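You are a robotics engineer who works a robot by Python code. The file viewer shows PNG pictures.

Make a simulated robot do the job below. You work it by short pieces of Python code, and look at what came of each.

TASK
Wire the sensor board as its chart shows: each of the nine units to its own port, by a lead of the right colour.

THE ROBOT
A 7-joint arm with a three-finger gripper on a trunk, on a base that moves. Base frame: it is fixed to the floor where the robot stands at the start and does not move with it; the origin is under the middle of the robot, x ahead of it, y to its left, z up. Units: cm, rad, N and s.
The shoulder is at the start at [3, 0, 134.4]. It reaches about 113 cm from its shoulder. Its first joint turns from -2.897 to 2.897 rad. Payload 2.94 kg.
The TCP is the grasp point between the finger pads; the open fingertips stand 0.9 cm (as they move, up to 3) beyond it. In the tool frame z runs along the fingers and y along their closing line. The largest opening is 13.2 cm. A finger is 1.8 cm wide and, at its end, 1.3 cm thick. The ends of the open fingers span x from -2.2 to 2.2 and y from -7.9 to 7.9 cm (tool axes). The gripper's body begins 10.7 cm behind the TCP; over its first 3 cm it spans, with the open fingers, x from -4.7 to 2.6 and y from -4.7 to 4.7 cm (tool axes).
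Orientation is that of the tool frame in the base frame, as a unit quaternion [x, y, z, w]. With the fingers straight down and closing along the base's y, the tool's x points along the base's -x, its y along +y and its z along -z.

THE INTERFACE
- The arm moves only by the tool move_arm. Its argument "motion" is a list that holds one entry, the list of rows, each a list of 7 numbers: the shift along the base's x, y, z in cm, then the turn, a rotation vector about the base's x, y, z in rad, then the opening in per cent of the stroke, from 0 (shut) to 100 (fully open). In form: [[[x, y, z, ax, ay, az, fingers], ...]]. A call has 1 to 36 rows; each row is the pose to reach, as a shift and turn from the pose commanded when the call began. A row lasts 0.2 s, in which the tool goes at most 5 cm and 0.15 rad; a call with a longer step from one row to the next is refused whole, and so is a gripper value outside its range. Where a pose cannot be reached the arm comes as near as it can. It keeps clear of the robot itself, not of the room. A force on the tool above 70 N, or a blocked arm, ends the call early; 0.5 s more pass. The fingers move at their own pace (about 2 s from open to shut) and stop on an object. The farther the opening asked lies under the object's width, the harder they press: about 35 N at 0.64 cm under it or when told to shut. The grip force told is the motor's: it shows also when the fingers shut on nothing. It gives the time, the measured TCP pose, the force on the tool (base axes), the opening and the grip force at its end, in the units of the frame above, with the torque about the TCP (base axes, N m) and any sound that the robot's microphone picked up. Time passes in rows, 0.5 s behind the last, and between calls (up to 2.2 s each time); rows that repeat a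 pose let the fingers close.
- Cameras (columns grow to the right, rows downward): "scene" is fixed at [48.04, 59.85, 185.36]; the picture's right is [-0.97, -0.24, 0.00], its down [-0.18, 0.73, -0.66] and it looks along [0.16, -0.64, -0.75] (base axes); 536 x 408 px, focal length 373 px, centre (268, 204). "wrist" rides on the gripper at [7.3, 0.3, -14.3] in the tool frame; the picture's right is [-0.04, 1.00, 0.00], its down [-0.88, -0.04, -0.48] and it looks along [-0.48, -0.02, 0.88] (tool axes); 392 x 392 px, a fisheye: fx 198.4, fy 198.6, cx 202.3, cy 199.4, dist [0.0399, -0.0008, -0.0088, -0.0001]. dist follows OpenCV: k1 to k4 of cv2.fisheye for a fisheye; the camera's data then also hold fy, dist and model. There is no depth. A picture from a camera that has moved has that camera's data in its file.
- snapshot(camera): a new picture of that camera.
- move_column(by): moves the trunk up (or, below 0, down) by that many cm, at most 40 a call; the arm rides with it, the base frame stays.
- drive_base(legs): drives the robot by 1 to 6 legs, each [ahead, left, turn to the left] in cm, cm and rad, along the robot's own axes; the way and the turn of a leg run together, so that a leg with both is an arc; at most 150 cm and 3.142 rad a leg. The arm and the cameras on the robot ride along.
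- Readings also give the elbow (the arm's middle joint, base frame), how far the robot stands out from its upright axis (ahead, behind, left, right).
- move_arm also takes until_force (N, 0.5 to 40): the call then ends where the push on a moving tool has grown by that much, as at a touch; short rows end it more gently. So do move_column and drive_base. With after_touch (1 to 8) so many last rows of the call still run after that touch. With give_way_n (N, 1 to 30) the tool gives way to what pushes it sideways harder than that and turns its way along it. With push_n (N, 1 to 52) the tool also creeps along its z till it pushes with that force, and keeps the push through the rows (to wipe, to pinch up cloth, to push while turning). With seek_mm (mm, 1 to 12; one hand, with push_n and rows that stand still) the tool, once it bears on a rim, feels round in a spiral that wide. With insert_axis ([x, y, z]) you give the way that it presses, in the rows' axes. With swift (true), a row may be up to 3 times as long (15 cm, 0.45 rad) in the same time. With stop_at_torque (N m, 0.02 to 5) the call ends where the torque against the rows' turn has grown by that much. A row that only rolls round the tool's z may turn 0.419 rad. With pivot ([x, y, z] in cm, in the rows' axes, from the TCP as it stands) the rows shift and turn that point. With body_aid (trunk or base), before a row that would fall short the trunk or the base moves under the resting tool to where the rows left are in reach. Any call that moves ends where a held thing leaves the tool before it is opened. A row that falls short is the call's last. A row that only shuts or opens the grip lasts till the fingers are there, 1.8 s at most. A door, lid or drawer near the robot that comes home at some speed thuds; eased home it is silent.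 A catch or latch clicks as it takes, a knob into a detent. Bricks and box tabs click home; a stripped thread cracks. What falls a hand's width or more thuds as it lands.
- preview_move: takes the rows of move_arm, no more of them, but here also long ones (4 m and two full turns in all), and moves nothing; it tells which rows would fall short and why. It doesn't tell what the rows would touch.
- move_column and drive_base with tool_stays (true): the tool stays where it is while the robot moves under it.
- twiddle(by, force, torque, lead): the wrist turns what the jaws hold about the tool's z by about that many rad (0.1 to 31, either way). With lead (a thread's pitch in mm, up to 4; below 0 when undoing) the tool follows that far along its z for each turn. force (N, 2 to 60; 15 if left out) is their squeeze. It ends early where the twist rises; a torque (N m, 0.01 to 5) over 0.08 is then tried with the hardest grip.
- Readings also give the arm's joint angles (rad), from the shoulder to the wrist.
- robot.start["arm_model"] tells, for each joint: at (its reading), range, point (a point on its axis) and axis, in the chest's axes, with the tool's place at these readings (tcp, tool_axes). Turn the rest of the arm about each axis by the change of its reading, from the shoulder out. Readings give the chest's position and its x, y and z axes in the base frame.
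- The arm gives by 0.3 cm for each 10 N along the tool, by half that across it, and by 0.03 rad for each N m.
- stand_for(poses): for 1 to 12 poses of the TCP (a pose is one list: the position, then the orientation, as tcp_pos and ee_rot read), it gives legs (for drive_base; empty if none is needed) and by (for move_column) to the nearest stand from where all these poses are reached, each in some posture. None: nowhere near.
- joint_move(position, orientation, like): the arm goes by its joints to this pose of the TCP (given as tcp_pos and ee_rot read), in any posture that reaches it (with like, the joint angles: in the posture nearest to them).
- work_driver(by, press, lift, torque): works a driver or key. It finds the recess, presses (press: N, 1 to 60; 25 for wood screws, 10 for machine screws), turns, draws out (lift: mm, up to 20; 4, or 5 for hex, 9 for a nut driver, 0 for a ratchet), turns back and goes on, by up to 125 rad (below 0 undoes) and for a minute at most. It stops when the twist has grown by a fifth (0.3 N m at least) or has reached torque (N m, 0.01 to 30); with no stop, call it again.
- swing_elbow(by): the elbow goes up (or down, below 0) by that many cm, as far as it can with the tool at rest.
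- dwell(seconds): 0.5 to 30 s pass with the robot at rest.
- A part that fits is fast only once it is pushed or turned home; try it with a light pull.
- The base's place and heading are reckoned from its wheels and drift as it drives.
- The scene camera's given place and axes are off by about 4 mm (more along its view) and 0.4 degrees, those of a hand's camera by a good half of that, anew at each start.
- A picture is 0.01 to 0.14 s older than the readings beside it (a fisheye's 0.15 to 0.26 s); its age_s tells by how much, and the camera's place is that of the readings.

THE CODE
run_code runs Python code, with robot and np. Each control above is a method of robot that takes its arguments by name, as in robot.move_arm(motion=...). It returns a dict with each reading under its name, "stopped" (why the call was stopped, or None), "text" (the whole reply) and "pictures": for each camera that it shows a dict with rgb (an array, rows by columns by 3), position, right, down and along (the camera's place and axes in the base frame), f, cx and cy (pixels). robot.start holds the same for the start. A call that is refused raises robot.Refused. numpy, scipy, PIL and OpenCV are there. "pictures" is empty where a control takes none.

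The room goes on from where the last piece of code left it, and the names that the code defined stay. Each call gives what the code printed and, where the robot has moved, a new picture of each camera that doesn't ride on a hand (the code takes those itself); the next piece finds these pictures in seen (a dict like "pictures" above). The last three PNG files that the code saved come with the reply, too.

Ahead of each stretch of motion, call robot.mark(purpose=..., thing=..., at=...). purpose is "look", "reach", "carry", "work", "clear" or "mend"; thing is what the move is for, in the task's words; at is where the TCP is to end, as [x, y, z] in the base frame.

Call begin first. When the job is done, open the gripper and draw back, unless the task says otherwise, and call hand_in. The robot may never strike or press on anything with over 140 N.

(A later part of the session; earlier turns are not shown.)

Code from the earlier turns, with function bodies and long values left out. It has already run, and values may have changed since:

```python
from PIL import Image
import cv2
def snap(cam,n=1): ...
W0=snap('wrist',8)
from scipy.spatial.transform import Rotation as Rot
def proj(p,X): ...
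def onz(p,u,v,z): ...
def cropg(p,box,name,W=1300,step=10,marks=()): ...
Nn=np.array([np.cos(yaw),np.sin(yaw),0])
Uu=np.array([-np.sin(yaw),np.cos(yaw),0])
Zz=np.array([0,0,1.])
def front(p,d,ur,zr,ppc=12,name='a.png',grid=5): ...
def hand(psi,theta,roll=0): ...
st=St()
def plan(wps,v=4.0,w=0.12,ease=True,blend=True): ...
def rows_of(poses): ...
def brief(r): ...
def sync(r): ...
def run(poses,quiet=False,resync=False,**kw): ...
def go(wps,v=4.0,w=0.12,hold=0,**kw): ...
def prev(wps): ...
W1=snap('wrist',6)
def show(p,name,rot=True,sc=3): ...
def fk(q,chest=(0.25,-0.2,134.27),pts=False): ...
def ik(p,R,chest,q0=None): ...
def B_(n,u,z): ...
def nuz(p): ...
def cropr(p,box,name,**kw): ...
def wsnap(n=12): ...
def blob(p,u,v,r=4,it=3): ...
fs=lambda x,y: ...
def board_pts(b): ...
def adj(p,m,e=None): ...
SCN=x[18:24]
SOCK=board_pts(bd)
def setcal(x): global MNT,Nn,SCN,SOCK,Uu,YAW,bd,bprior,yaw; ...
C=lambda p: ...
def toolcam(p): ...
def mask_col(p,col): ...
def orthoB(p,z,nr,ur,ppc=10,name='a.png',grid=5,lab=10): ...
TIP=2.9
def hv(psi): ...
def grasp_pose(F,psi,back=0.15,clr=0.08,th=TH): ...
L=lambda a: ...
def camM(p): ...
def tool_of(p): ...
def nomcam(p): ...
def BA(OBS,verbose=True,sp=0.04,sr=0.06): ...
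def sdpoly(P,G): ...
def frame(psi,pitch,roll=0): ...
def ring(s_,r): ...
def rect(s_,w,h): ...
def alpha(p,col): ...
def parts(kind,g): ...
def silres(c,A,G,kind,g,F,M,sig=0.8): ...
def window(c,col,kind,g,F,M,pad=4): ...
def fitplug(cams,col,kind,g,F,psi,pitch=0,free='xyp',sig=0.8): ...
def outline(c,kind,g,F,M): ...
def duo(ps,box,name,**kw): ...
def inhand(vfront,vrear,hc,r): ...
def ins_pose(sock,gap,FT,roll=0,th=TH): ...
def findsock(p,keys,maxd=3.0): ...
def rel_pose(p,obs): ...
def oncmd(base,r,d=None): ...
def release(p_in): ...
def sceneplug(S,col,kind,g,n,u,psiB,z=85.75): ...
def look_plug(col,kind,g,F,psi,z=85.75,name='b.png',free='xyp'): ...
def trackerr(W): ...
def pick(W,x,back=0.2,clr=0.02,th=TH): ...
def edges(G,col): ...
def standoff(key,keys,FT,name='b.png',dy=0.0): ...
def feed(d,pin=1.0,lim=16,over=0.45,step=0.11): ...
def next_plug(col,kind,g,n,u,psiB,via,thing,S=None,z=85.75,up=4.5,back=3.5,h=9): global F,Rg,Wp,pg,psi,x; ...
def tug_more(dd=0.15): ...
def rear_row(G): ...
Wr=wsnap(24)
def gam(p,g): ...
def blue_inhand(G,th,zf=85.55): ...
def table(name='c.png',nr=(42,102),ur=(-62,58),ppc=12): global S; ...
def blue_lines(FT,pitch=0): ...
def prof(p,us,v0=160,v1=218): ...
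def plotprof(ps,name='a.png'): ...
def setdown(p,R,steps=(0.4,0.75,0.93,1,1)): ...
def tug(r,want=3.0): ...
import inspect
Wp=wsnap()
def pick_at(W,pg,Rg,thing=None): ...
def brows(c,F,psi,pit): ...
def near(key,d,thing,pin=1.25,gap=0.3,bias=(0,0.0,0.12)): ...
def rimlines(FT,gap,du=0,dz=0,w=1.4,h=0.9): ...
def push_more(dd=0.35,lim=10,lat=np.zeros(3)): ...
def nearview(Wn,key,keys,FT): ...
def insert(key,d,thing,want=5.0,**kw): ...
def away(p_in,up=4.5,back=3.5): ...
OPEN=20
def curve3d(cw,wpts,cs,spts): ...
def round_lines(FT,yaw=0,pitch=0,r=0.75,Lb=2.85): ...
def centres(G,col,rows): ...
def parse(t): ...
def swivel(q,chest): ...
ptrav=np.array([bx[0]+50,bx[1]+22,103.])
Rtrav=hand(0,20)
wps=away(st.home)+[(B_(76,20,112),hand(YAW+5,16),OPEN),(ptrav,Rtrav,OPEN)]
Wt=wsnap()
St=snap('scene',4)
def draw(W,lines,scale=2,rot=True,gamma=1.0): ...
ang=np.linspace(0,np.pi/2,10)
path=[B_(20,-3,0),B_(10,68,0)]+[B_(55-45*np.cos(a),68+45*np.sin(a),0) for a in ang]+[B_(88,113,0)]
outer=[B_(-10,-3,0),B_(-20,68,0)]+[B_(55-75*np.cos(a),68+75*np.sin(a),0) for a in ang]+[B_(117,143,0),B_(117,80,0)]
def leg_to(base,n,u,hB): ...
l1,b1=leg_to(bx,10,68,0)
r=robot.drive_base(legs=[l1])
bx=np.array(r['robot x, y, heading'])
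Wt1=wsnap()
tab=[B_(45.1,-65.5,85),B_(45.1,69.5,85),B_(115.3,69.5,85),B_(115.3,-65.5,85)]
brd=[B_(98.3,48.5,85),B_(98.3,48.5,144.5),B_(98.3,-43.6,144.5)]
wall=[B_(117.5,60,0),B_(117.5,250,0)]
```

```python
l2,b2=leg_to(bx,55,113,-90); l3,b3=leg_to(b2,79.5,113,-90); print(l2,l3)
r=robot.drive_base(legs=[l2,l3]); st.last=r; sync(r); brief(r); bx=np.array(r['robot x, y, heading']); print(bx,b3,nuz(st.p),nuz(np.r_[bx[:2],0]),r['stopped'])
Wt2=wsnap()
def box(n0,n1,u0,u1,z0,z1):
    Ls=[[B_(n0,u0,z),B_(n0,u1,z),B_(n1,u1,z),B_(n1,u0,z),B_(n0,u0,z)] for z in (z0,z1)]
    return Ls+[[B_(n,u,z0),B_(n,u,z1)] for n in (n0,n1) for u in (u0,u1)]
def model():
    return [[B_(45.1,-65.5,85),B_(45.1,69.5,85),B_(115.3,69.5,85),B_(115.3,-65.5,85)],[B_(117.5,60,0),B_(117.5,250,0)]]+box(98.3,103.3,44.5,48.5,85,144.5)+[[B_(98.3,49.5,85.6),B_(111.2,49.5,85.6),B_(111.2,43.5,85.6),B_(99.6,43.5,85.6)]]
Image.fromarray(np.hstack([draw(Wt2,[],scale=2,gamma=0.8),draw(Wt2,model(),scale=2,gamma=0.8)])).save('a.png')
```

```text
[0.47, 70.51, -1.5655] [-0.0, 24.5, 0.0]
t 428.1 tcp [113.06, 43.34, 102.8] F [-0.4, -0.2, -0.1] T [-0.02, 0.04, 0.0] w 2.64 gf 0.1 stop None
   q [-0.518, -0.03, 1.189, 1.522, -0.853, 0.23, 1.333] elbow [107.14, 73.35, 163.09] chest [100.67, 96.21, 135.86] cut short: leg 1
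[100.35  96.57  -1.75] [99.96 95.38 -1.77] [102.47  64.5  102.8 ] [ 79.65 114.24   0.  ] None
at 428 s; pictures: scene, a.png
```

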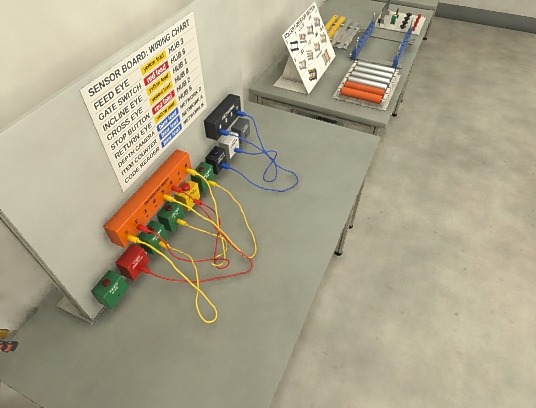

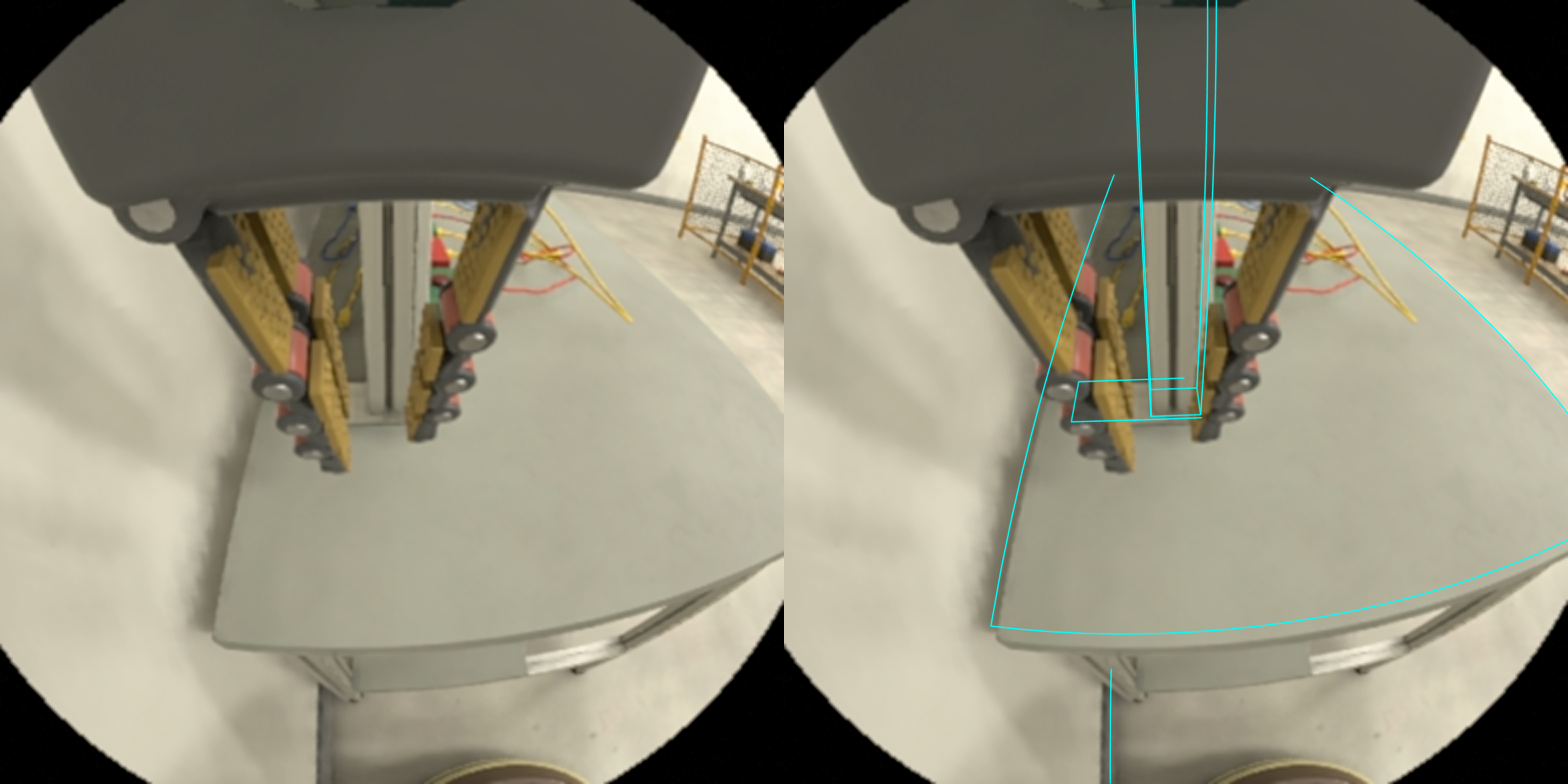

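```python
print(st.last['text'])
c=C(Wt2); orthoB(c,85,(38,125),(10,80),ppc=13,name='a.png')
cropr(Wt2,(165,160,265,300),'b.png',W=800,step=10,gamma=0.7)
```

```text
time_s: 428.1
tcp_pos: [113.06, 43.34, 102.8]
ee_rot: [0.755, 0.632, -0.134, 0.11]
force: [-0.4, -0.2, -0.1]
torque: [-0.02, 0.04, 0.0]
gripper_width: 2.64
gripper_force: 0.1
joint angles: [-0.518, -0.03, 1.189, 1.522, -0.853, 0.23, 1.333]
elbow: [107.14, 73.35, 163.09]
trunk travel left (down, up): [-42.3, 11.7]
robot x, y, heading: [100.35, 96.57, -1.749]
stands out: [53.5, 29.8, 27.6, 27.0]
chest position: [100.67, 96.21, 135.86]
chest axes: [[-0.1765, -0.9843, -0.0036], [0.9843, -0.1765, -0.0031], [0.0024, -0.0041, 1.0]]
cut short: leg 1
at 428 s; pictures: a.png, b.png
```

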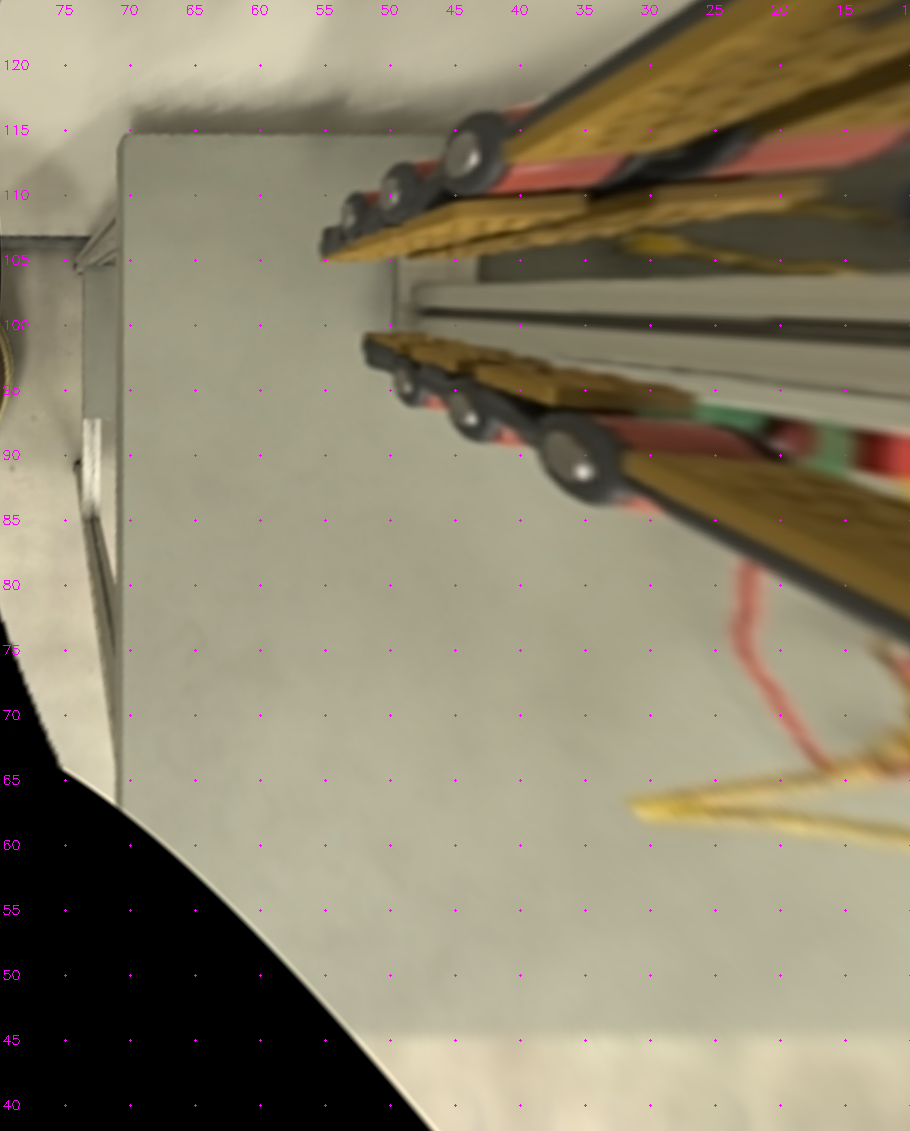

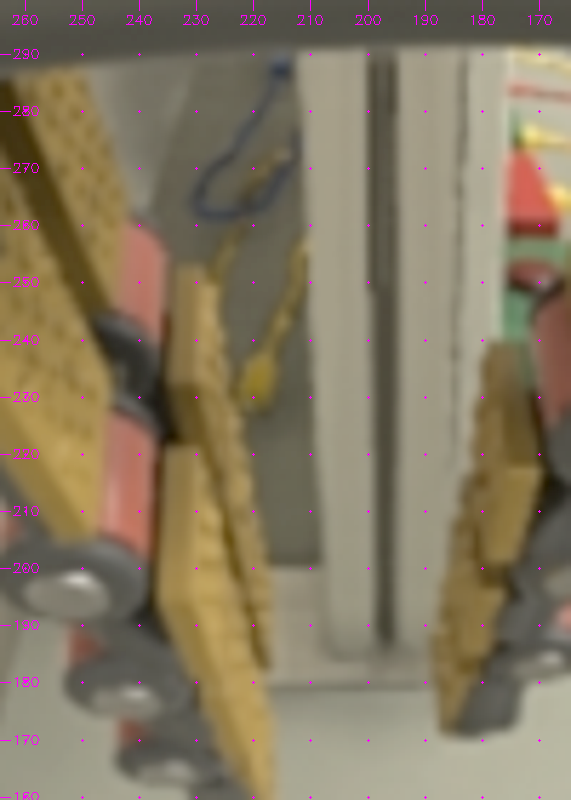

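```python
cropr(Wt2,(130,0,270,70),'a.png',W=1120,step=10,gamma=0.8)
g=Wt2['rgb'].astype(float).mean(2)
for v in (6,14,22,30): print(v,np.arange(220,238),g[v,220:238].round(0))
c1=C(Wt1); g1=Wt1['rgb'].astype(float).mean(2)
for u in (250,300): print(u,np.arange(132,154),g1[132:154,u].round(0))
```

```text
6 [220 221 222 223 224 225 226 227 228 229 230 231 232 233 234 235 236 237] [ 74.  72.  70.  67.  62.  62.  71.  78.  80.  79.  76.  68.  60.  85. 140. 154. 153. 152.]
14 [220 221 222 223 224 225 226 227 228 229 230 231 232 233 234 235 236 237] [ 94.  91.  87.  84.  80.  77.  78.  80.  80.  82.  81.  75.  74.  97. 134. 147. 147. 147.]
22 [220 221 222 223 224 225 226 227 228 229 230 231 232 233 234 235 236 237] [ 99.  95.  91.  86.  82.  79.  82.  85.  81.  78.  71.  58.  60.  93. 130. 141. 142. 142.]
30 [220 221 222 223 224 225 226 227 228 229 230 231 232 233 234 235 236 237] [102.  98.  94.  89.  84.  81.  82.  83.  78.  76.  71.  63.  69. 110. 146. 154. 152. 151.]
250 [132 133 134 135 136 137 138 139 140 141 142 143 144 145 146 147 148 149 150 151 152 153] [117. 115. 109.  96.  87.  89.  93.  95.  97.  99. 102. 103. 103. 105. 106. 104.  93.  95. 136. 170. 178. 179.]
300 [132 133 134 135 136 137 138 139 140 141 142 143 144 145 146 147 148 149 150 151 152 153] [130. 130. 126. 114.  94.  87.  92.  96.  98. 103. 104. 106. 107. 109. 110. 107.  97. 117. 167. 184. 184. 183.]
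at 428 s; pictures: a.png
```

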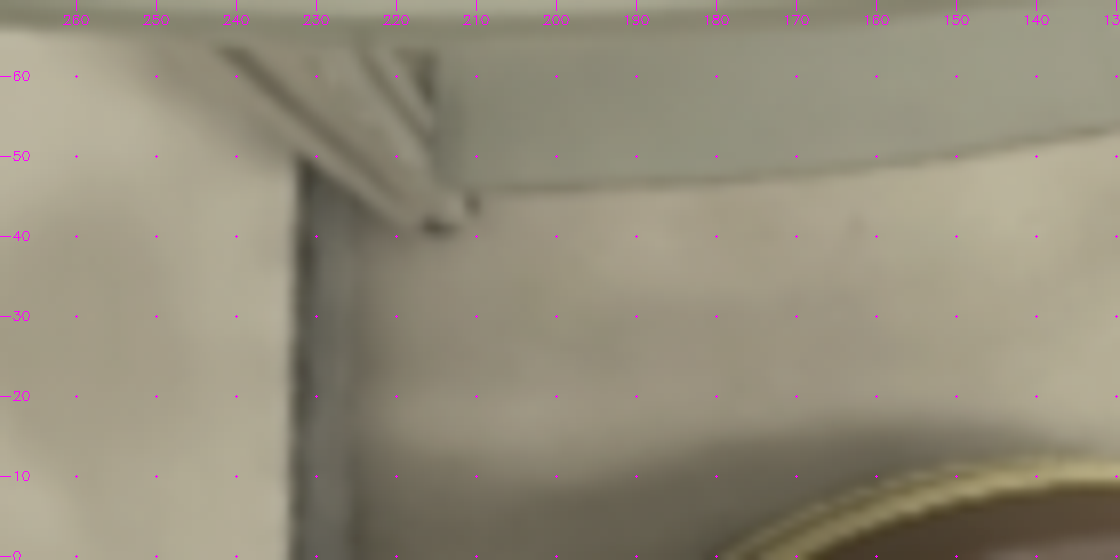

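```python
for z in (0,): print('skirting foot',nuz(onz(c,225,14,z)),nuz(onz(c,225,30,z)),'| from leg 1',nuz(onz(c1,250,136,0)),nuz(onz(c1,300,136.6,0)))
for z in (8,10,12,14): print(z,'top back edge',nuz(onz(c,233.2,14,z)),nuz(onz(c,232.9,30,z)),'| from leg 1',nuz(onz(c1,250,149.8,z)),nuz(onz(c1,300,149.3,z)))
print('post foot',nuz(onz(c,207,184.5,85.6)),nuz(onz(c,189,184.3,85.6)),'plate',nuz(onz(c,210,179.5,85.3)),nuz(onz(c,212,200.3,85.6)))
for z in (88,92,96,100): print('post back edge',z,nuz(onz(c,209.6,230,z)),nuz(onz(c,211.8,280,z)))
print('plug',nuz(onz(c,219.3,229.5,85.75)),nuz(onz(c,218.5,237,85.75)),'blue apex',nuz(onz(c,225,262,85.4)),nuz(onz(c,230,264,85.4)))
def fkB(q,chest,hd):
    p,R,J=fk(q,(0,0,0),True); Rz=Rot.from_euler('z',hd)
    return Rz.apply(p)+chest,Rz*R,Rz.apply(J)+chest
def ikB(p,R,chest,hd,q0=None):
    Rz=Rot.from_euler('z',hd); return ik(Rz.inv().apply(p-chest),Rz.inv()*R,np.zeros(3),q0)
q=np.array(st.last['joint angles']); ch=np.array(st.last['chest position'])
p,R,J=fkB(q,ch,bx[2]); print(p-st.p); print([nuz(j) for j in J])
```

```text
skirting foot [115.84  83.5    0.  ] [115.84  74.8    0.  ] | from leg 1 [115.92 120.14   0.  ] [116.1  156.79   0.  ]
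8 top back edge [118.67  83.14   8.  ] [118.62  75.02   8.  ] | from leg 1 [121.62 119.01   8.  ] [121.47 154.81   8.  ]
10 top back edge [118.37  83.01  10.  ] [118.32  75.04  10.  ] | from leg 1 [120.24 118.46  10.  ] [120.09 153.59  10.  ]
12 top back edge [118.06  82.88  12.  ] [118.01  75.06  12.  ] | from leg 1 [118.86 117.92  12.  ] [118.71 152.37  12.  ]
14 top back edge [117.75  82.74  14.  ] [117.71  75.08  14.  ] | from leg 1 [117.48 117.37  14.  ] [117.33 151.15  14.  ]
post foot [103.09  48.75  85.6 ] [99.53 48.98 85.6 ] plate [103.7   49.79  85.3 ] [104.1   43.97  85.6 ]
post back edge 88 [103.47  35.97  88.  ] [104.35  -1.23  88.  ]
post back edge 92 [103.32  42.18  92.  ] [104.06  10.73  92.  ]
post back edge 96 [103.17  48.39  96.  ] [103.77  22.69  96.  ]
post back edge 100 [103.02  54.6  100.  ] [103.49  34.66 100.  ]
plug [106.08  32.54  85.75] [106.01  28.73  85.75] blue apex [109.02  10.46  85.4 ] [110.98   8.38  85.4 ]
[ 0.14 -0.03  0.44]
[array([ 80.29, 111.23, 118.17]), array([ 80.33, 111.28, 135.97]), array([ 80.02, 111.91, 158.32]), array([ 91.34,  92.86, 163.48]), array([ 96.21,  84.59, 153.51]), array([102.54,  73.8 , 128.38]), array([102.55,  71.37, 121.81])]
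at 428 s; pictures: none, as the robot has not moved
```

```python
d_=parse(st.log[-1]); p,R,J=fkB(d_['joint angles'],d_['chest position'],0.0); cs=adj(St,SCN)
im=cv2.resize(St['rgb'],None,fx=4,fy=4,interpolation=cv2.INTER_CUBIC)
def circ(P,r,col=(0,255,255)):
    v=P-cs['position']; v/=np.linalg.norm(v); a=np.cross(v,Zz); a/=np.linalg.norm(a); b=np.cross(v,a); t=np.linspace(0,2*np.pi,60)[:,None]
    q=(proj(cs,P+r*(a*np.cos(t)+b*np.sin(t)))+0.5)*4-0.5; cv2.polylines(im,[np.round(q).astype(np.int32)],True,col,1,cv2.LINE_AA)
circ(J[5],4.0); circ(J[5],4.5,(255,0,255))
for k in (0.25,0.5,0.75,1.0): circ(J[5]+(J[4]-J[5])*k,4.0)
circ(J[3],5.5)
for zz in (-10.7,-17):
    P=p+R.apply([[-4.7,-4.9,zz],[-4.7,4.9,zz],[2.6,4.9,zz],[2.6,-4.9,zz]]); cv2.polylines(im,[np.round((proj(cs,P)+0.5)*4-0.5).astype(np.int32)],True,(0,255,0),1,cv2.LINE_AA)
Image.fromarray(im[0:1250,750:2000]).save('a.png')
```

```text
at 428 s; pictures: a.png
```

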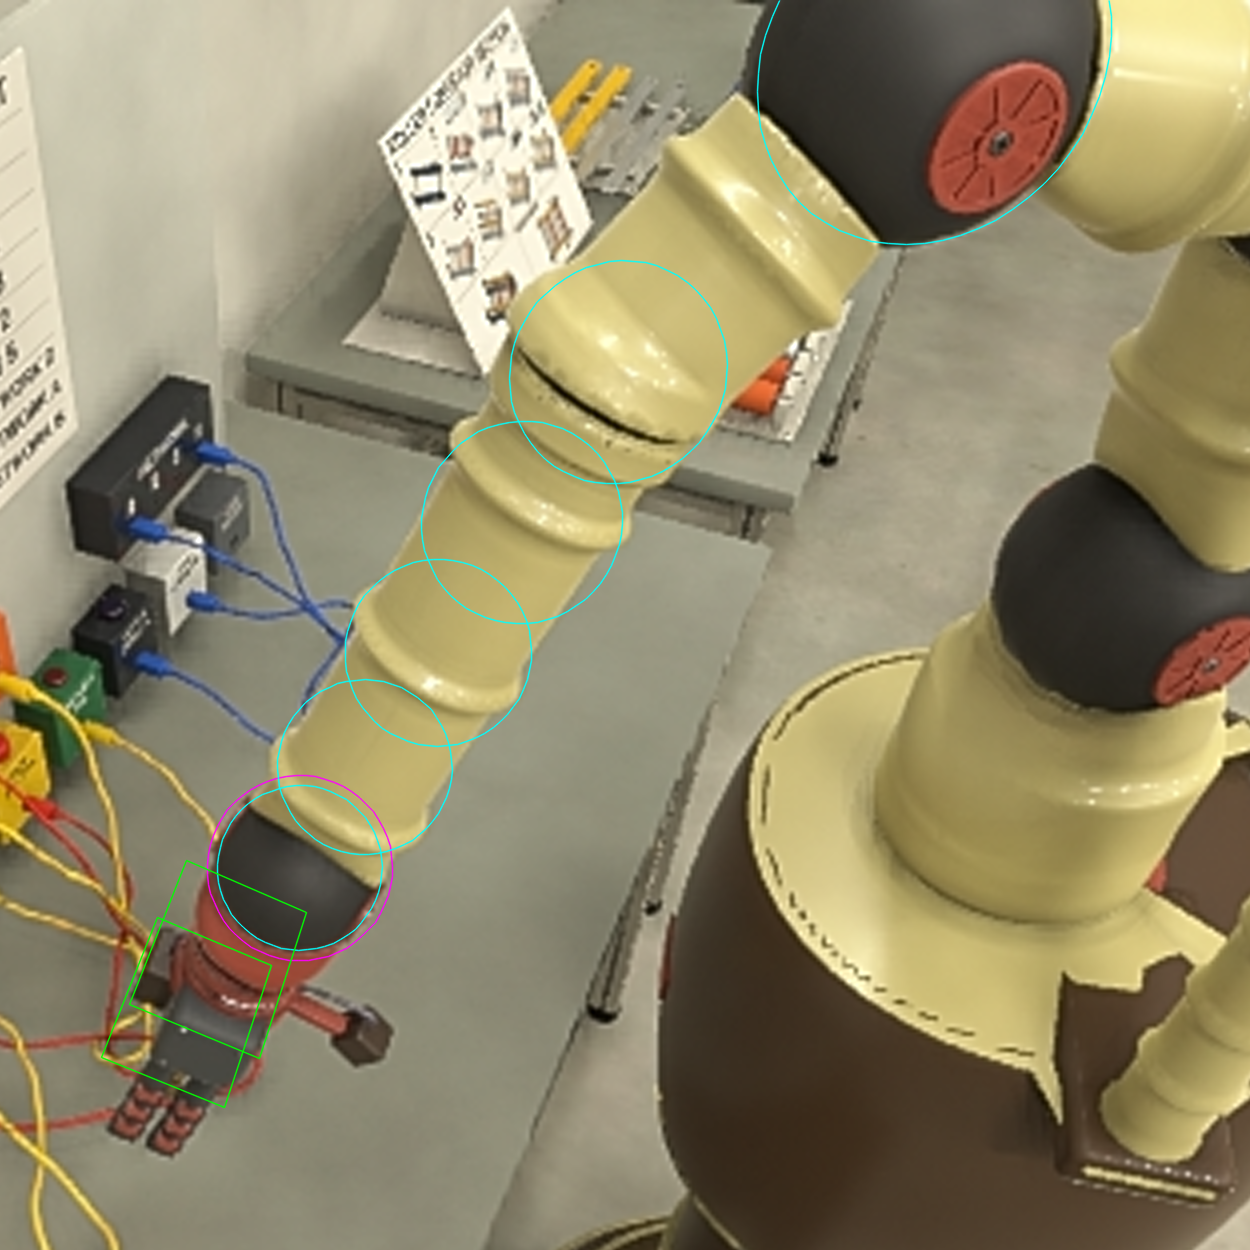

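```python
r=robot.drive_base(legs=[[0,6.8,0]]); st.last=r; sync(r); brief(r); bx=np.array(r['robot x, y, heading']); print(bx,nuz(st.p),nuz(np.r_[bx[:2],0]),r['stopped'])
Wt3=wsnap(); c=C(Wt3)
q_=dict(c); q_['rgb']=(255*(Wt3['rgb']/255.)**0.65).astype(np.uint8)
orthoB(q_,85.5,(95,122),(-30,75),ppc=14,name='a.png')
a=cropr(Wt3,(165,180,245,295),None,W=700,step=10,gamma=0.6); b=draw(Wt3,model(),scale=2,gamma=0.8); h=a.shape[0]
Image.fromarray(np.hstack([a,cv2.resize(b,(h,h))])).save('b.png')
```

```text
t 429.6 tcp [119.93, 42.1, 102.79] F [0.4, 0.9, 0.6] T [0.0, 0.0, -0.01] w 2.64 gf 0.1 stop None
   q [-0.52, -0.03, 1.189, 1.52, -0.853, 0.232, 1.335] elbow [113.44, 72.45, 163.53] chest [107.51, 94.95, 135.95] 
[106.99  95.44  -1.74] [109.45  64.62 102.79] [ 86.38 114.43   0.  ] None
at 430 s; pictures: scene, a.png, b.png
```

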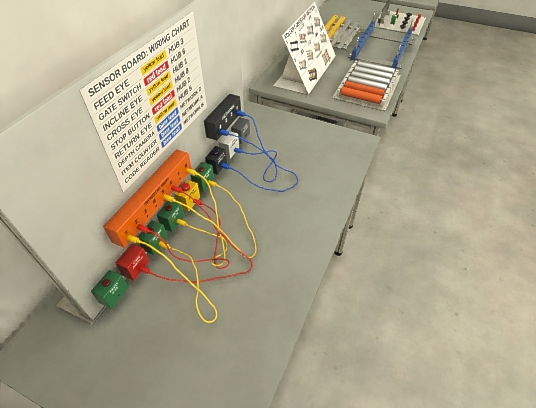

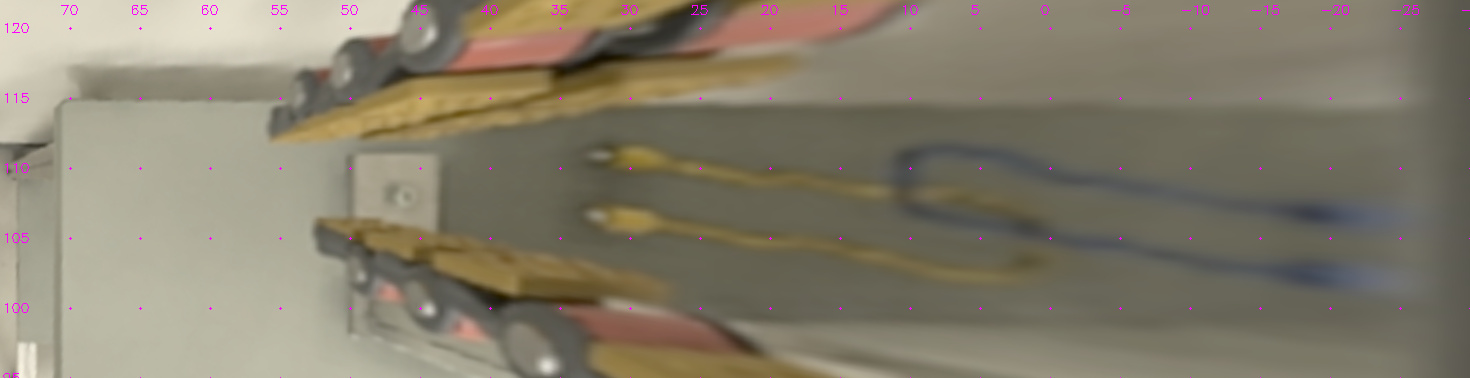

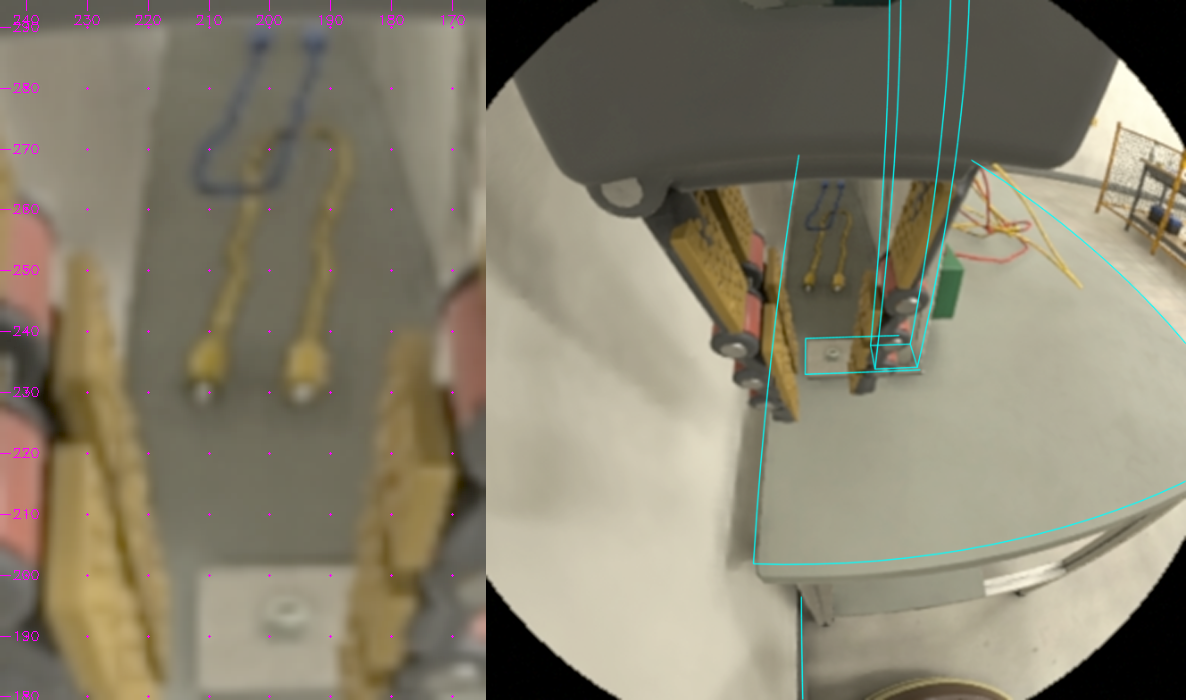

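```python
WALL=117.8
def boxd(P,lo,hi): return np.linalg.norm(np.maximum(np.maximum(lo-P,P-hi),0),axis=-1)
def handpts(w):
    pts=[]
    for x in (-2.7,2.7):
        for y in (-5.0,5.0):
            for z in (-10.7,-13,-15.5,-17.5): pts.append([x,y,z])
    for y in (-4.7,0,4.7):
        for z in (-10.7,-14,-17): pts.append([-4.8,y,z])
    for x in (-2.3,2.3):
        for sg in (-1,1):
            pts+= [[x,sg*(w/2+1.35),2.9],[x,sg*(w/2+1.9),-1],[x,sg*max(w/2+2.3,4.3),-5.5]]
    for x in (6,9.3):
        for y in (-1.5,2): pts+=[[x,y,-13.3],[x,y,-17.5]]
    return np.array(pts,float)
def clear(p,R,w=2.7,q0=None,ch=None,hd=None):
    ch=np.array(st.last['chest position']) if ch is None else ch; hd=bx[2] if hd is None else hd
    q,e=ikB(p,R,ch,hd,np.array(st.last['joint angles']) if q0 is None else q0); _,_,J=fkB(q,ch,hd)
    Sp=[(J[5]+(J[4]-J[5])*k,4.2) for k in np.linspace(0,1,20)]+[(J[4]+(J[3]-J[4])*k,4.6) for k in np.linspace(0,1,6)]+[(J[3],5.9)]+[(J[5]+(J[6]-J[5])*k,4.1) for k in (0.5,1.0)]
    A=np.array([pos(s) for s,_ in Sp]); rr=np.array([r_ for _,r_ in Sp]); H=np.array([pos(h) for h in p+R.apply(handpts(w))])
    post=(np.array([98,44.5,85]),np.array([103.1,49,144.5])); brd=(np.array([98,-43.6,85]),np.array([99.5,49,144.5]))
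    return dict(ik=round(e,2),armpost=round((boxd(A,*post)-rr).min(),1),armwall=round((WALL-A[:,0]-rr).min(),1),handpost=round(min(boxd(H,*post).min(),boxd(H,*brd).min()),1),handwall=round(WALL-H[:,0].max(),1),low=round(H[:,2].min(),1),wrist=pos(J[5]).round(1),q=q.round(2))
pos=lambda p:nuz(p)
def Hd(tilt,roll=0,psi=-90): return hand(YAW+psi,tilt,roll)
def at_tip(n,u,z,R): return B_(n,u,z)-R.apply([0,0,TIP])
for nm,p_,R_ in [('now',st.p,st.R),('entry',B_(110.7,50,98),Hd(22)),('mid',B_(110.7,42,97),Hd(22)),('hover',B_(110.7,33,96),Hd(22)),('hover r',B_(109.2,33,96),Hd(22,-5)),('grasp1',at_tip(110.9,31,85.7,Hd(18)),Hd(18,-1)),('grasp2',at_tip(108.7,31,85.7,Hd(18,-6)),Hd(18,-6))]:
    print(nm,clear(p_,R_))
for t in (45,55,65):
  for yw in (0,8):
    R_=Hd(t,0,-90-yw); nw=112.4; tipn=nw-29.7*np.sin(np.deg2rad(t))*np.sin(np.deg2rad(yw))
    print('hook',t,yw,round(tipn,1),clear(at_tip(tipn,7,85.2+2.2*np.sin(np.deg2rad(t)),R_),R_,w=0.3,ch=np.array(st.last['chest position'])-[0,0,25]))
```

```text
now {'ik': np.float64(0.0), 'armpost': np.float64(19.1), 'armwall': np.float64(4.2), 'handpost': np.float64(13.0), 'handwall': np.float64(3.3), 'low': np.float64(99.3), 'wrist': array([109.4,  73.7, 128. ]), 'q': array([-0.51, -0.02,  1.19,  1.52, -0.85,  0.23,  1.33])}
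entry {'ik': np.float64(0.0), 'armpost': np.float64(7.2), 'armwall': np.float64(2.9), 'handpost': np.float64(3.0), 'handwall': np.float64(2.1), 'low': np.float64(94.4), 'wrist': array([110.7,  60. , 122.8]), 'q': array([-0.41,  0.44,  0.93,  1.25, -0.74,  0.23,  1.13])}
mid {'ik': np.float64(0.0), 'armpost': np.float64(3.5), 'armwall': np.float64(2.9), 'handpost': np.float64(2.6), 'handwall': np.float64(2.1), 'low': np.float64(93.4), 'wrist': array([110.7,  52. , 121.8]), 'q': array([-0.35,  0.66,  0.76,  1.1 , -0.49,  0.29,  0.82])}
hover {'ik': np.float64(0.0), 'armpost': np.float64(1.1), 'armwall': np.float64(2.9), 'handpost': np.float64(3.6), 'handwall': np.float64(2.1), 'low': np.float64(92.4), 'wrist': array([110.7,  43. , 120.8]), 'q': array([-0.31,  0.9 ,  0.62,  0.84, -0.28,  0.44,  0.57])}
hover r {'ik': np.float64(0.0), 'armpost': np.float64(1.6), 'armwall': np.float64(2.2), 'handpost': np.float64(3.5), 'handwall': np.float64(2.1), 'low': np.float64(92.2), 'wrist': array([111.4,  43. , 120.8]), 'q': array([-0.32,  0.91,  0.61,  0.84, -0.44,  0.49,  0.68])}
grasp1 {'ik': np.float64(0.0), 'armpost': np.float64(0.8), 'armwall': np.float64(2.2), 'handpost': np.float64(5.6), 'handwall': np.float64(1.6), 'low': np.float64(84.9), 'wrist': array([111.4,  40.2, 113.9]), 'q': array([-0.3 ,  1.15,  0.5 ,  0.68, -0.23,  0.53,  0.5 ])}
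grasp2 {'ik': np.float64(0.0), 'armpost': np.float64(1.1), 'armwall': np.float64(1.9), 'handpost': np.float64(5.3), 'handwall': np.float64(2.0), 'low': np.float64(84.7), 'wrist': array([111.7,  40.2, 113.8]), 'q': array([-0.31,  1.16,  0.48,  0.69, -0.36,  0.57,  0.6 ])}
hook 45 0 112.4 {'ik': np.float64(0.45), 'armpost': np.float64(-1.4), 'armwall': np.float64(1.4), 'handpost': np.float64(7.9), 'handwall': np.float64(0.4), 'low': np.float64(85.1), 'wrist': array([112.2,  28.5, 107.6]), 'q': array([-0.27,  1.61, -0.18,  0.28, -0.32,  0.68,  0.46])}
hook 45 8 109.5 {'ik': np.float64(0.61), 'armpost': np.float64(-1.4), 'armwall': np.float64(1.5), 'handpost': np.float64(6.1), 'handwall': np.float64(1.1), 'low': np.float64(85.1), 'wrist': array([112.1,  28.5, 107.6]), 'q': array([-0.27,  1.61, -0.18,  0.28, -0.45,  0.73,  0.66])}
hook 55 0 112.4 {'ik': np.float64(0.0), 'armpost': np.float64(-0.6), 'armwall': np.float64(1.2), 'handpost': np.float64(7.9), 'handwall': np.float64(0.4), 'low': np.float64(85.1), 'wrist': array([112.4,  31.3, 104. ]), 'q': array([-0.28,  1.28,  0.2 ,  0.48, -0.79,  0.35,  0.94])}
hook 55 8 109.0 {'ik': np.float64(0.0), 'armpost': np.float64(-0.6), 'armwall': np.float64(1.2), 'handpost': np.float64(5.9), 'handwall': np.float64(1.3), 'low': np.float64(85.1), 'wrist': array([112.4,  31.1, 104. ]), 'q': array([-0.28,  1.29,  0.21,  0.44, -0.91,  0.46,  1.12])}
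hook 65 0 112.4 {'ik': np.float64(0.0), 'armpost': np.float64(0.0), 'armwall': np.float64(1.2), 'handpost': np.float64(7.9), 'handwall': np.float64(0.4), 'low': np.float64(85.1), 'wrist': array([112.4,  33.9,  99.7]), 'q': array([-0.29,  1.16,  0.57,  0.25, -1.41,  0.29,  1.54])}
hook 65 8 108.7 {'ik': np.float64(0.0), 'armpost': np.float64(-0.1), 'armwall': np.float64(1.2), 'handpost': np.float64(5.8), 'handwall': np.float64(1.5), 'low': np.float64(85.1), 'wrist': array([112.4,  33.7,  99.7]), 'q': array([-0.29,  1.18,  0.51,  0.31, -1.45,  0.41,  1.64])}
at 430 s; pictures: none, as the robot has not moved
```

```python
wps=[(B_(110.6,55,99),Hd(22),OPEN),(B_(110.7,44,97),Hd(23),OPEN),(B_(109.8,35,96),Hd(24,-3.5),OPEN)]
for w in wps: print({k:(float(v) if np.ndim(v)==0 else v) for k,v in clear(w[0],w[1]).items()})
r=prev(wps)
if 'every row' in r['text']:
    robot.mark(purpose='reach',thing='yellow lead behind the board',at=L(B_(108.8,32,88.3)))
    r=go(wps,v=2.4,w=0.08)
    Wh1=wsnap(); c=C(Wh1)
    q_=dict(c); q_['rgb']=(255*(Wh1['rgb']/255.)**0.6).astype(np.uint8)
    orthoB(q_,85.5,(97,120),(-30,50),ppc=18,name='a.png')
    Image.fromarray(draw(Wh1,[],scale=3,gamma=0.65)).save('b.png')
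```

```text
{'ik': 0.0, 'armpost': 11.3, 'armwall': 3.0, 'handpost': 5.5, 'handwall': 2.2, 'low': 95.4, 'wrist': array([110.6,  65. , 123.8]), 'q': array([-0.44,  0.27,  1.1 ,  1.29, -0.85,  0.22,  1.28])}
{'ik': 0.0, 'armpost': 4.0, 'armwall': 2.9, 'handpost': 2.6, 'handwall': 2.1, 'low': 93.4, 'wrist': array([110.7,  54.5, 121.7]), 'q': array([-0.37,  0.61,  0.81,  1.15, -0.63,  0.25,  0.98])}
{'ik': 0.0, 'armpost': 2.5, 'armwall': 2.3, 'handpost': 2.6, 'handwall': 2.0, 'low': 92.3, 'wrist': array([111.3,  45.9, 120.4]), 'q': array([-0.33,  0.84,  0.66,  0.92, -0.52,  0.4 ,  0.79])}
every row is in reach
t 433.3 tcp [114.48, 12.92, 96.11] F [0.5, -0.4, 1.1] T [0.02, 0.02, 0.0] w 2.64 gf 0.0 stop None
   q [-0.337, 0.827, 0.627, 0.976, -0.541, 0.377, 0.819] elbow [112.71, 54.27, 149.69] chest [107.37, 94.71, 135.88] joints allow a turn about the tool's z of: [2.269, -3.84]
   err [-0.03 -0.06  0.11] [-0.15 -0.22 -0.01]
at 433 s; pictures: scene, a.png, b.png
```

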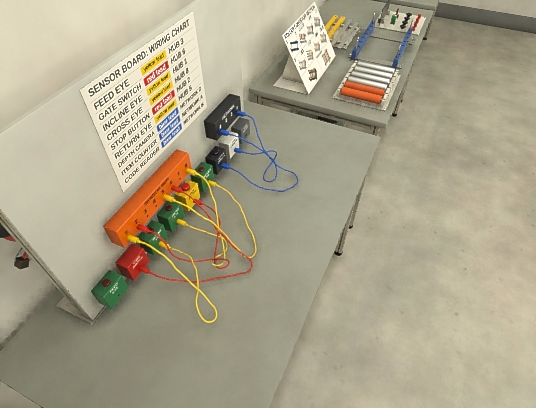

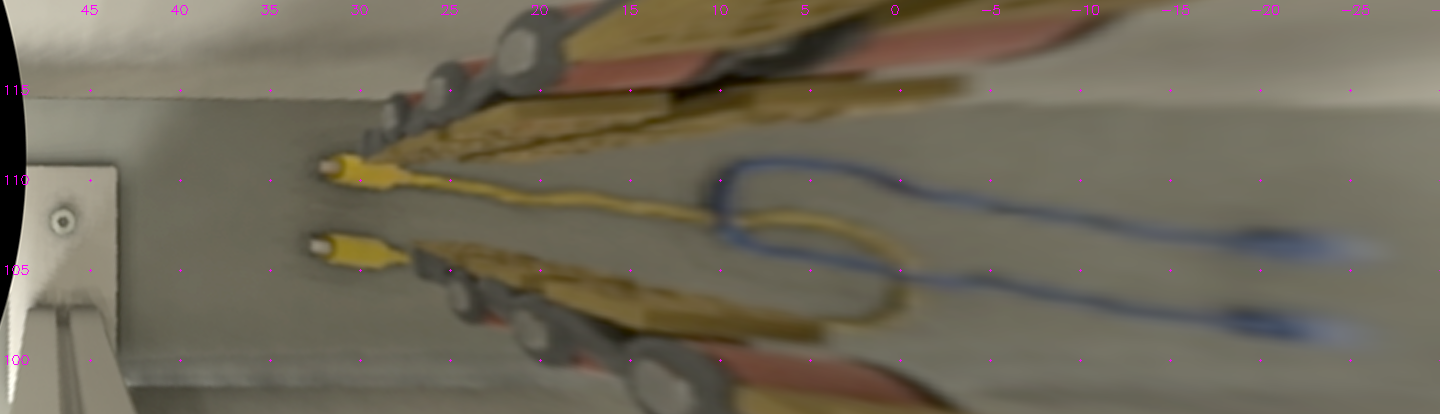

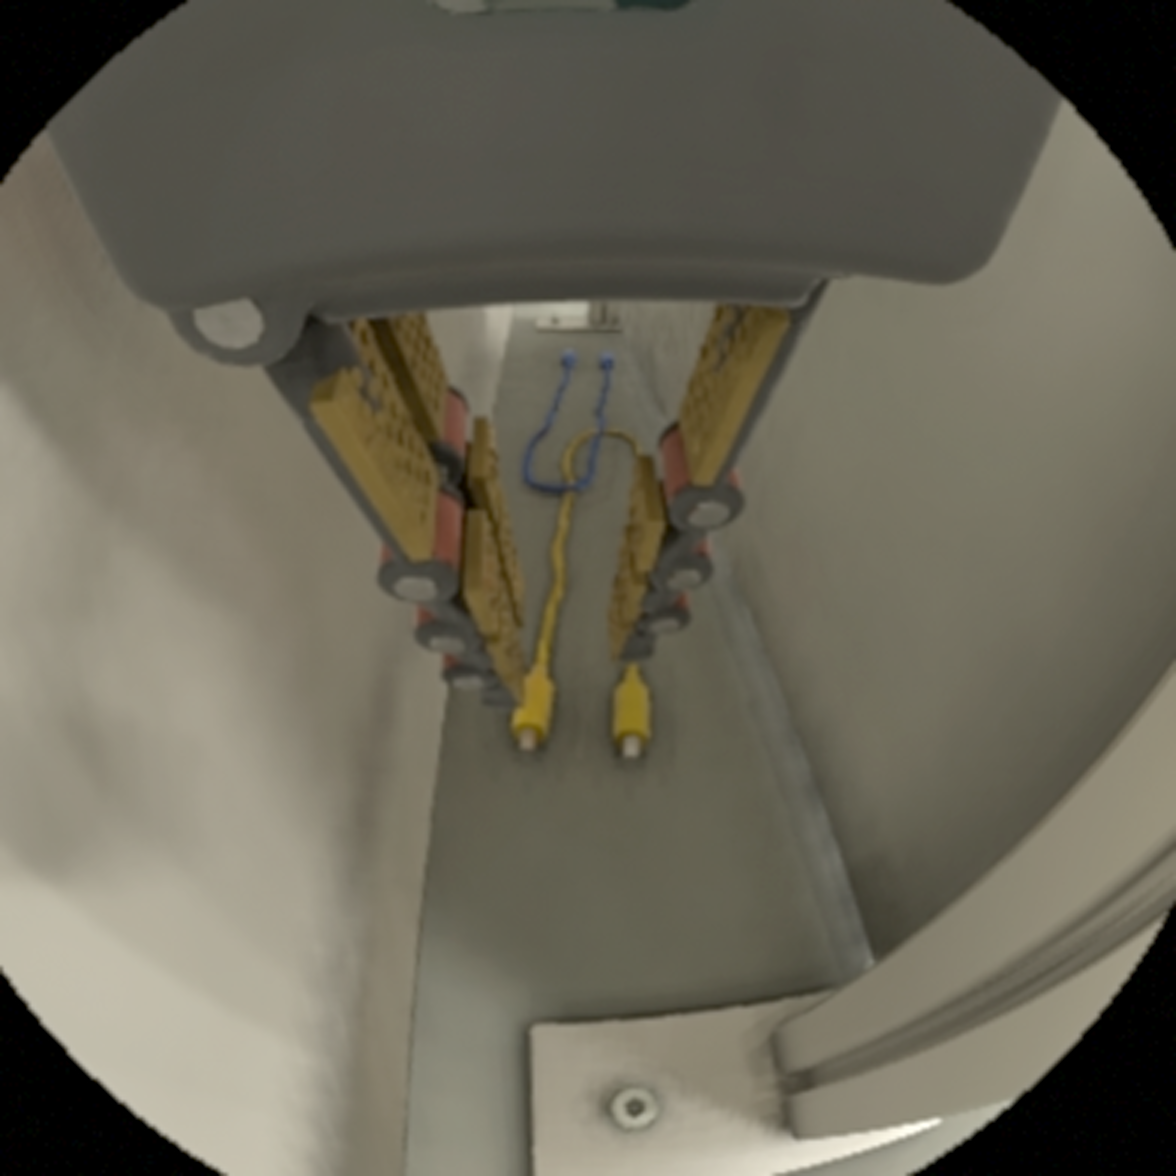

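```python
Wh1=wsnap(16) if 'n' in inspect.signature(wsnap).parameters else wsnap()
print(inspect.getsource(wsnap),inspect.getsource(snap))
a=cropr(Wh1,(175,215,225,265),None,W=780,step=10,gamma=0.55)
g=Wr['rgb'].astype(float); q_=dict(Wr); q_['rgb']=np.clip(255*(g/90)**0.9,0,255).astype(np.uint8)
uv=proj(C(Wr),B_(106,4,85.4)); b=cropr(q_,(int(uv[0])-20,int(uv[1])-20,int(uv[0])+20,int(uv[1])+20),None,W=780,step=10)
Image.fromarray(np.hstack([a,b])).save('a.png')
```

```text
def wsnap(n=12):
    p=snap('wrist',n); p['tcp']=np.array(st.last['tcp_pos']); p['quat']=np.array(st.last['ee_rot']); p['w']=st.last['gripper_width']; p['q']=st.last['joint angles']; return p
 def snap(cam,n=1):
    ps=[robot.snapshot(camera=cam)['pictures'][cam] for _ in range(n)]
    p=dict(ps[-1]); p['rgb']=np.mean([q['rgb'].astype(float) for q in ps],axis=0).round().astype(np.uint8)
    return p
at 433 s; pictures: a.png
```

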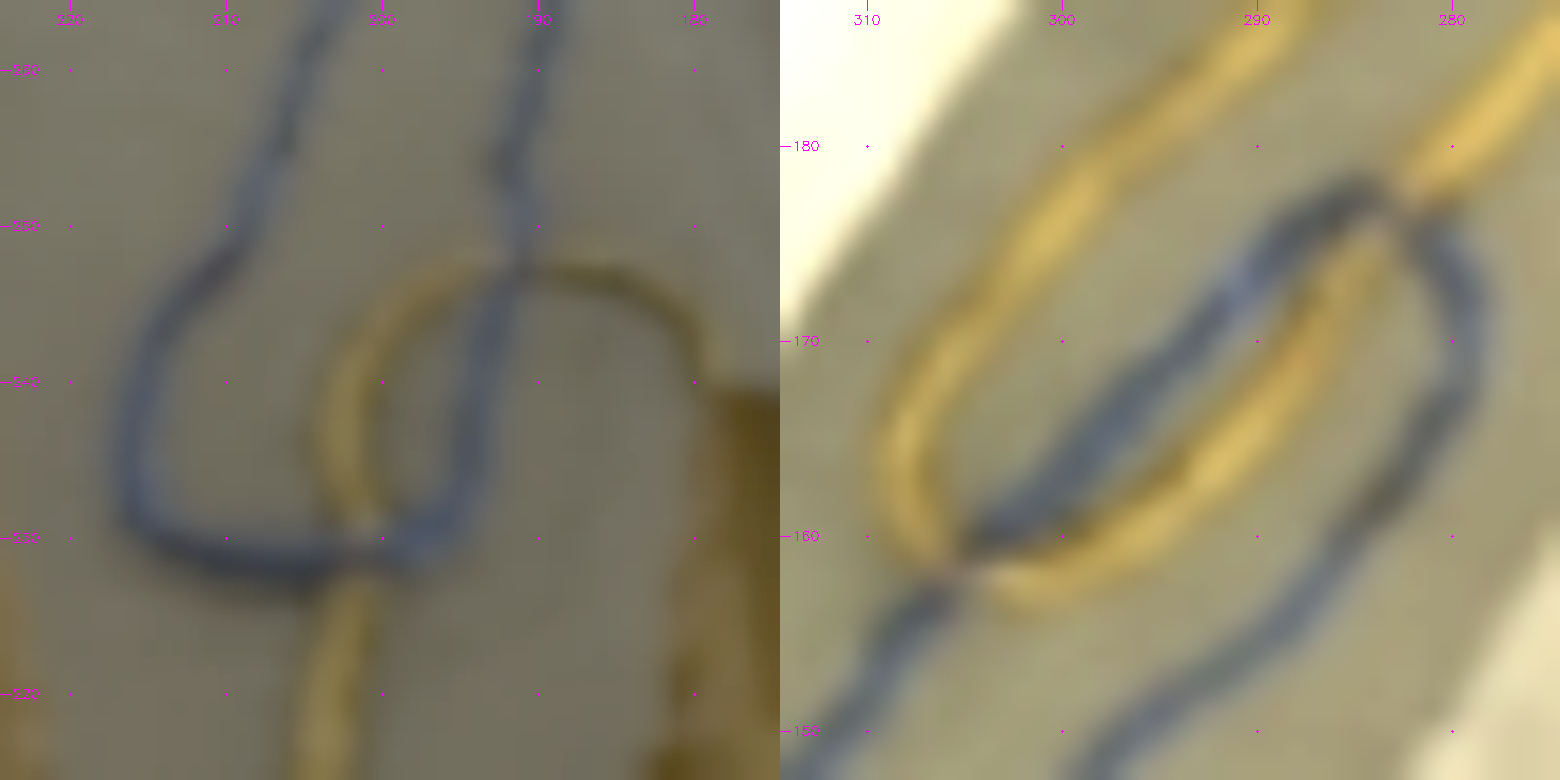

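```python
ps=[robot.snapshot(camera='wrist')['pictures']['wrist']['rgb'].astype(float) for _ in range(24)]; A=np.mean(ps,0)
def panel(A,box,W=520):
    x0,y0,x1,y1=box; a=A[y0:y1,x0:x1][::-1,::-1]; Y=a@[0.299,0.587,0.114]; Cb=a[...,2]-0.5*(a[...,0]+a[...,1])
    o=[]
    for m in (Y,Cb):
        m=(m-m.min())/(m.max()-m.min()); o.append(cv2.resize((m*255).astype(np.uint8),(W,W),interpolation=cv2.INTER_CUBIC))
    return np.vstack(o)
Image.fromarray(np.hstack([panel(A,(180,236,202,258)),panel(A,(190,218,212,240)),panel(Wr['rgb'].astype(float),(296,148,316,168))])).save('a.png')
print((A[243:253,184:199]@[0.299,0.587,0.114])[::-1,::-1].round(0))
print((A[243:253,184:199]@[-.5,-.5,1])[::-1,::-1].round(0))
```

```text
[[60. 60. 60. 59. 56. 50. 44. 43. 49. 53. 56. 57. 57. 59. 59.]
 [59. 59. 59. 59. 57. 54. 49. 45. 47. 51. 54. 56. 57. 58. 59.]
 [59. 59. 58. 58. 56. 53. 49. 44. 47. 51. 53. 55. 56. 58. 58.]
 [58. 58. 57. 59. 58. 56. 49. 42. 47. 51. 54. 57. 58. 59. 59.]
 [57. 57. 58. 61. 61. 59. 50. 39. 44. 49. 53. 57. 60. 58. 59.]
 [58. 59. 58. 55. 50. 47. 41. 34. 36. 39. 38. 38. 39. 38. 45.]
 [56. 54. 52. 48. 45. 39. 36. 38. 42. 42. 39. 36. 34. 32. 35.]
 [52. 47. 43. 45. 43. 38. 38. 45. 50. 51. 50. 48. 46. 43. 39.]
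 [47. 43. 42. 44. 42. 37. 39. 48. 52. 53. 53. 52. 50. 49. 47.]
 [45. 45. 46. 44. 40. 36. 40. 49. 52. 53. 53. 51. 50. 51. 52.]]
[[-15. -15. -15. -14. -11.  -5.   4.   8.   2.  -6. -12. -14. -14. -15. -15.]
 [-15. -15. -15. -15. -12.  -5.   4.   9.   4.  -5. -11. -14. -15. -15. -15.]
 [-15. -16. -16. -17. -14.  -7.   3.   8.   2.  -7. -14. -16. -17. -16. -15.]
 [-17. -18. -19. -20. -18. -11.  -1.   3.  -3. -13. -19. -22. -21. -19. -18.]
 [-20. -23. -25. -25. -22. -13.  -4.  -1.  -8. -17. -23. -25. -24. -22. -21.]
 [-26. -29. -30. -27. -20. -10.  -2.  -2.  -9. -17. -22. -23. -22. -21. -22.]
 [-31. -32. -29. -22. -12.  -2.   2.  -2.  -9. -15. -17. -18. -17. -17. -20.]
 [-32. -28. -22. -13.  -3.   5.   4.  -2. -10. -13. -14. -14. -14. -14. -16.]
 [-28. -22. -15.  -7.   3.   8.   5.  -3. -11. -13. -14. -13. -13. -13. -14.]
 [-22. -17. -11.  -4.   6.  10.   4.  -5. -12. -14. -14. -13. -13. -13. -13.]]
at 433 s; pictures: a.png
```

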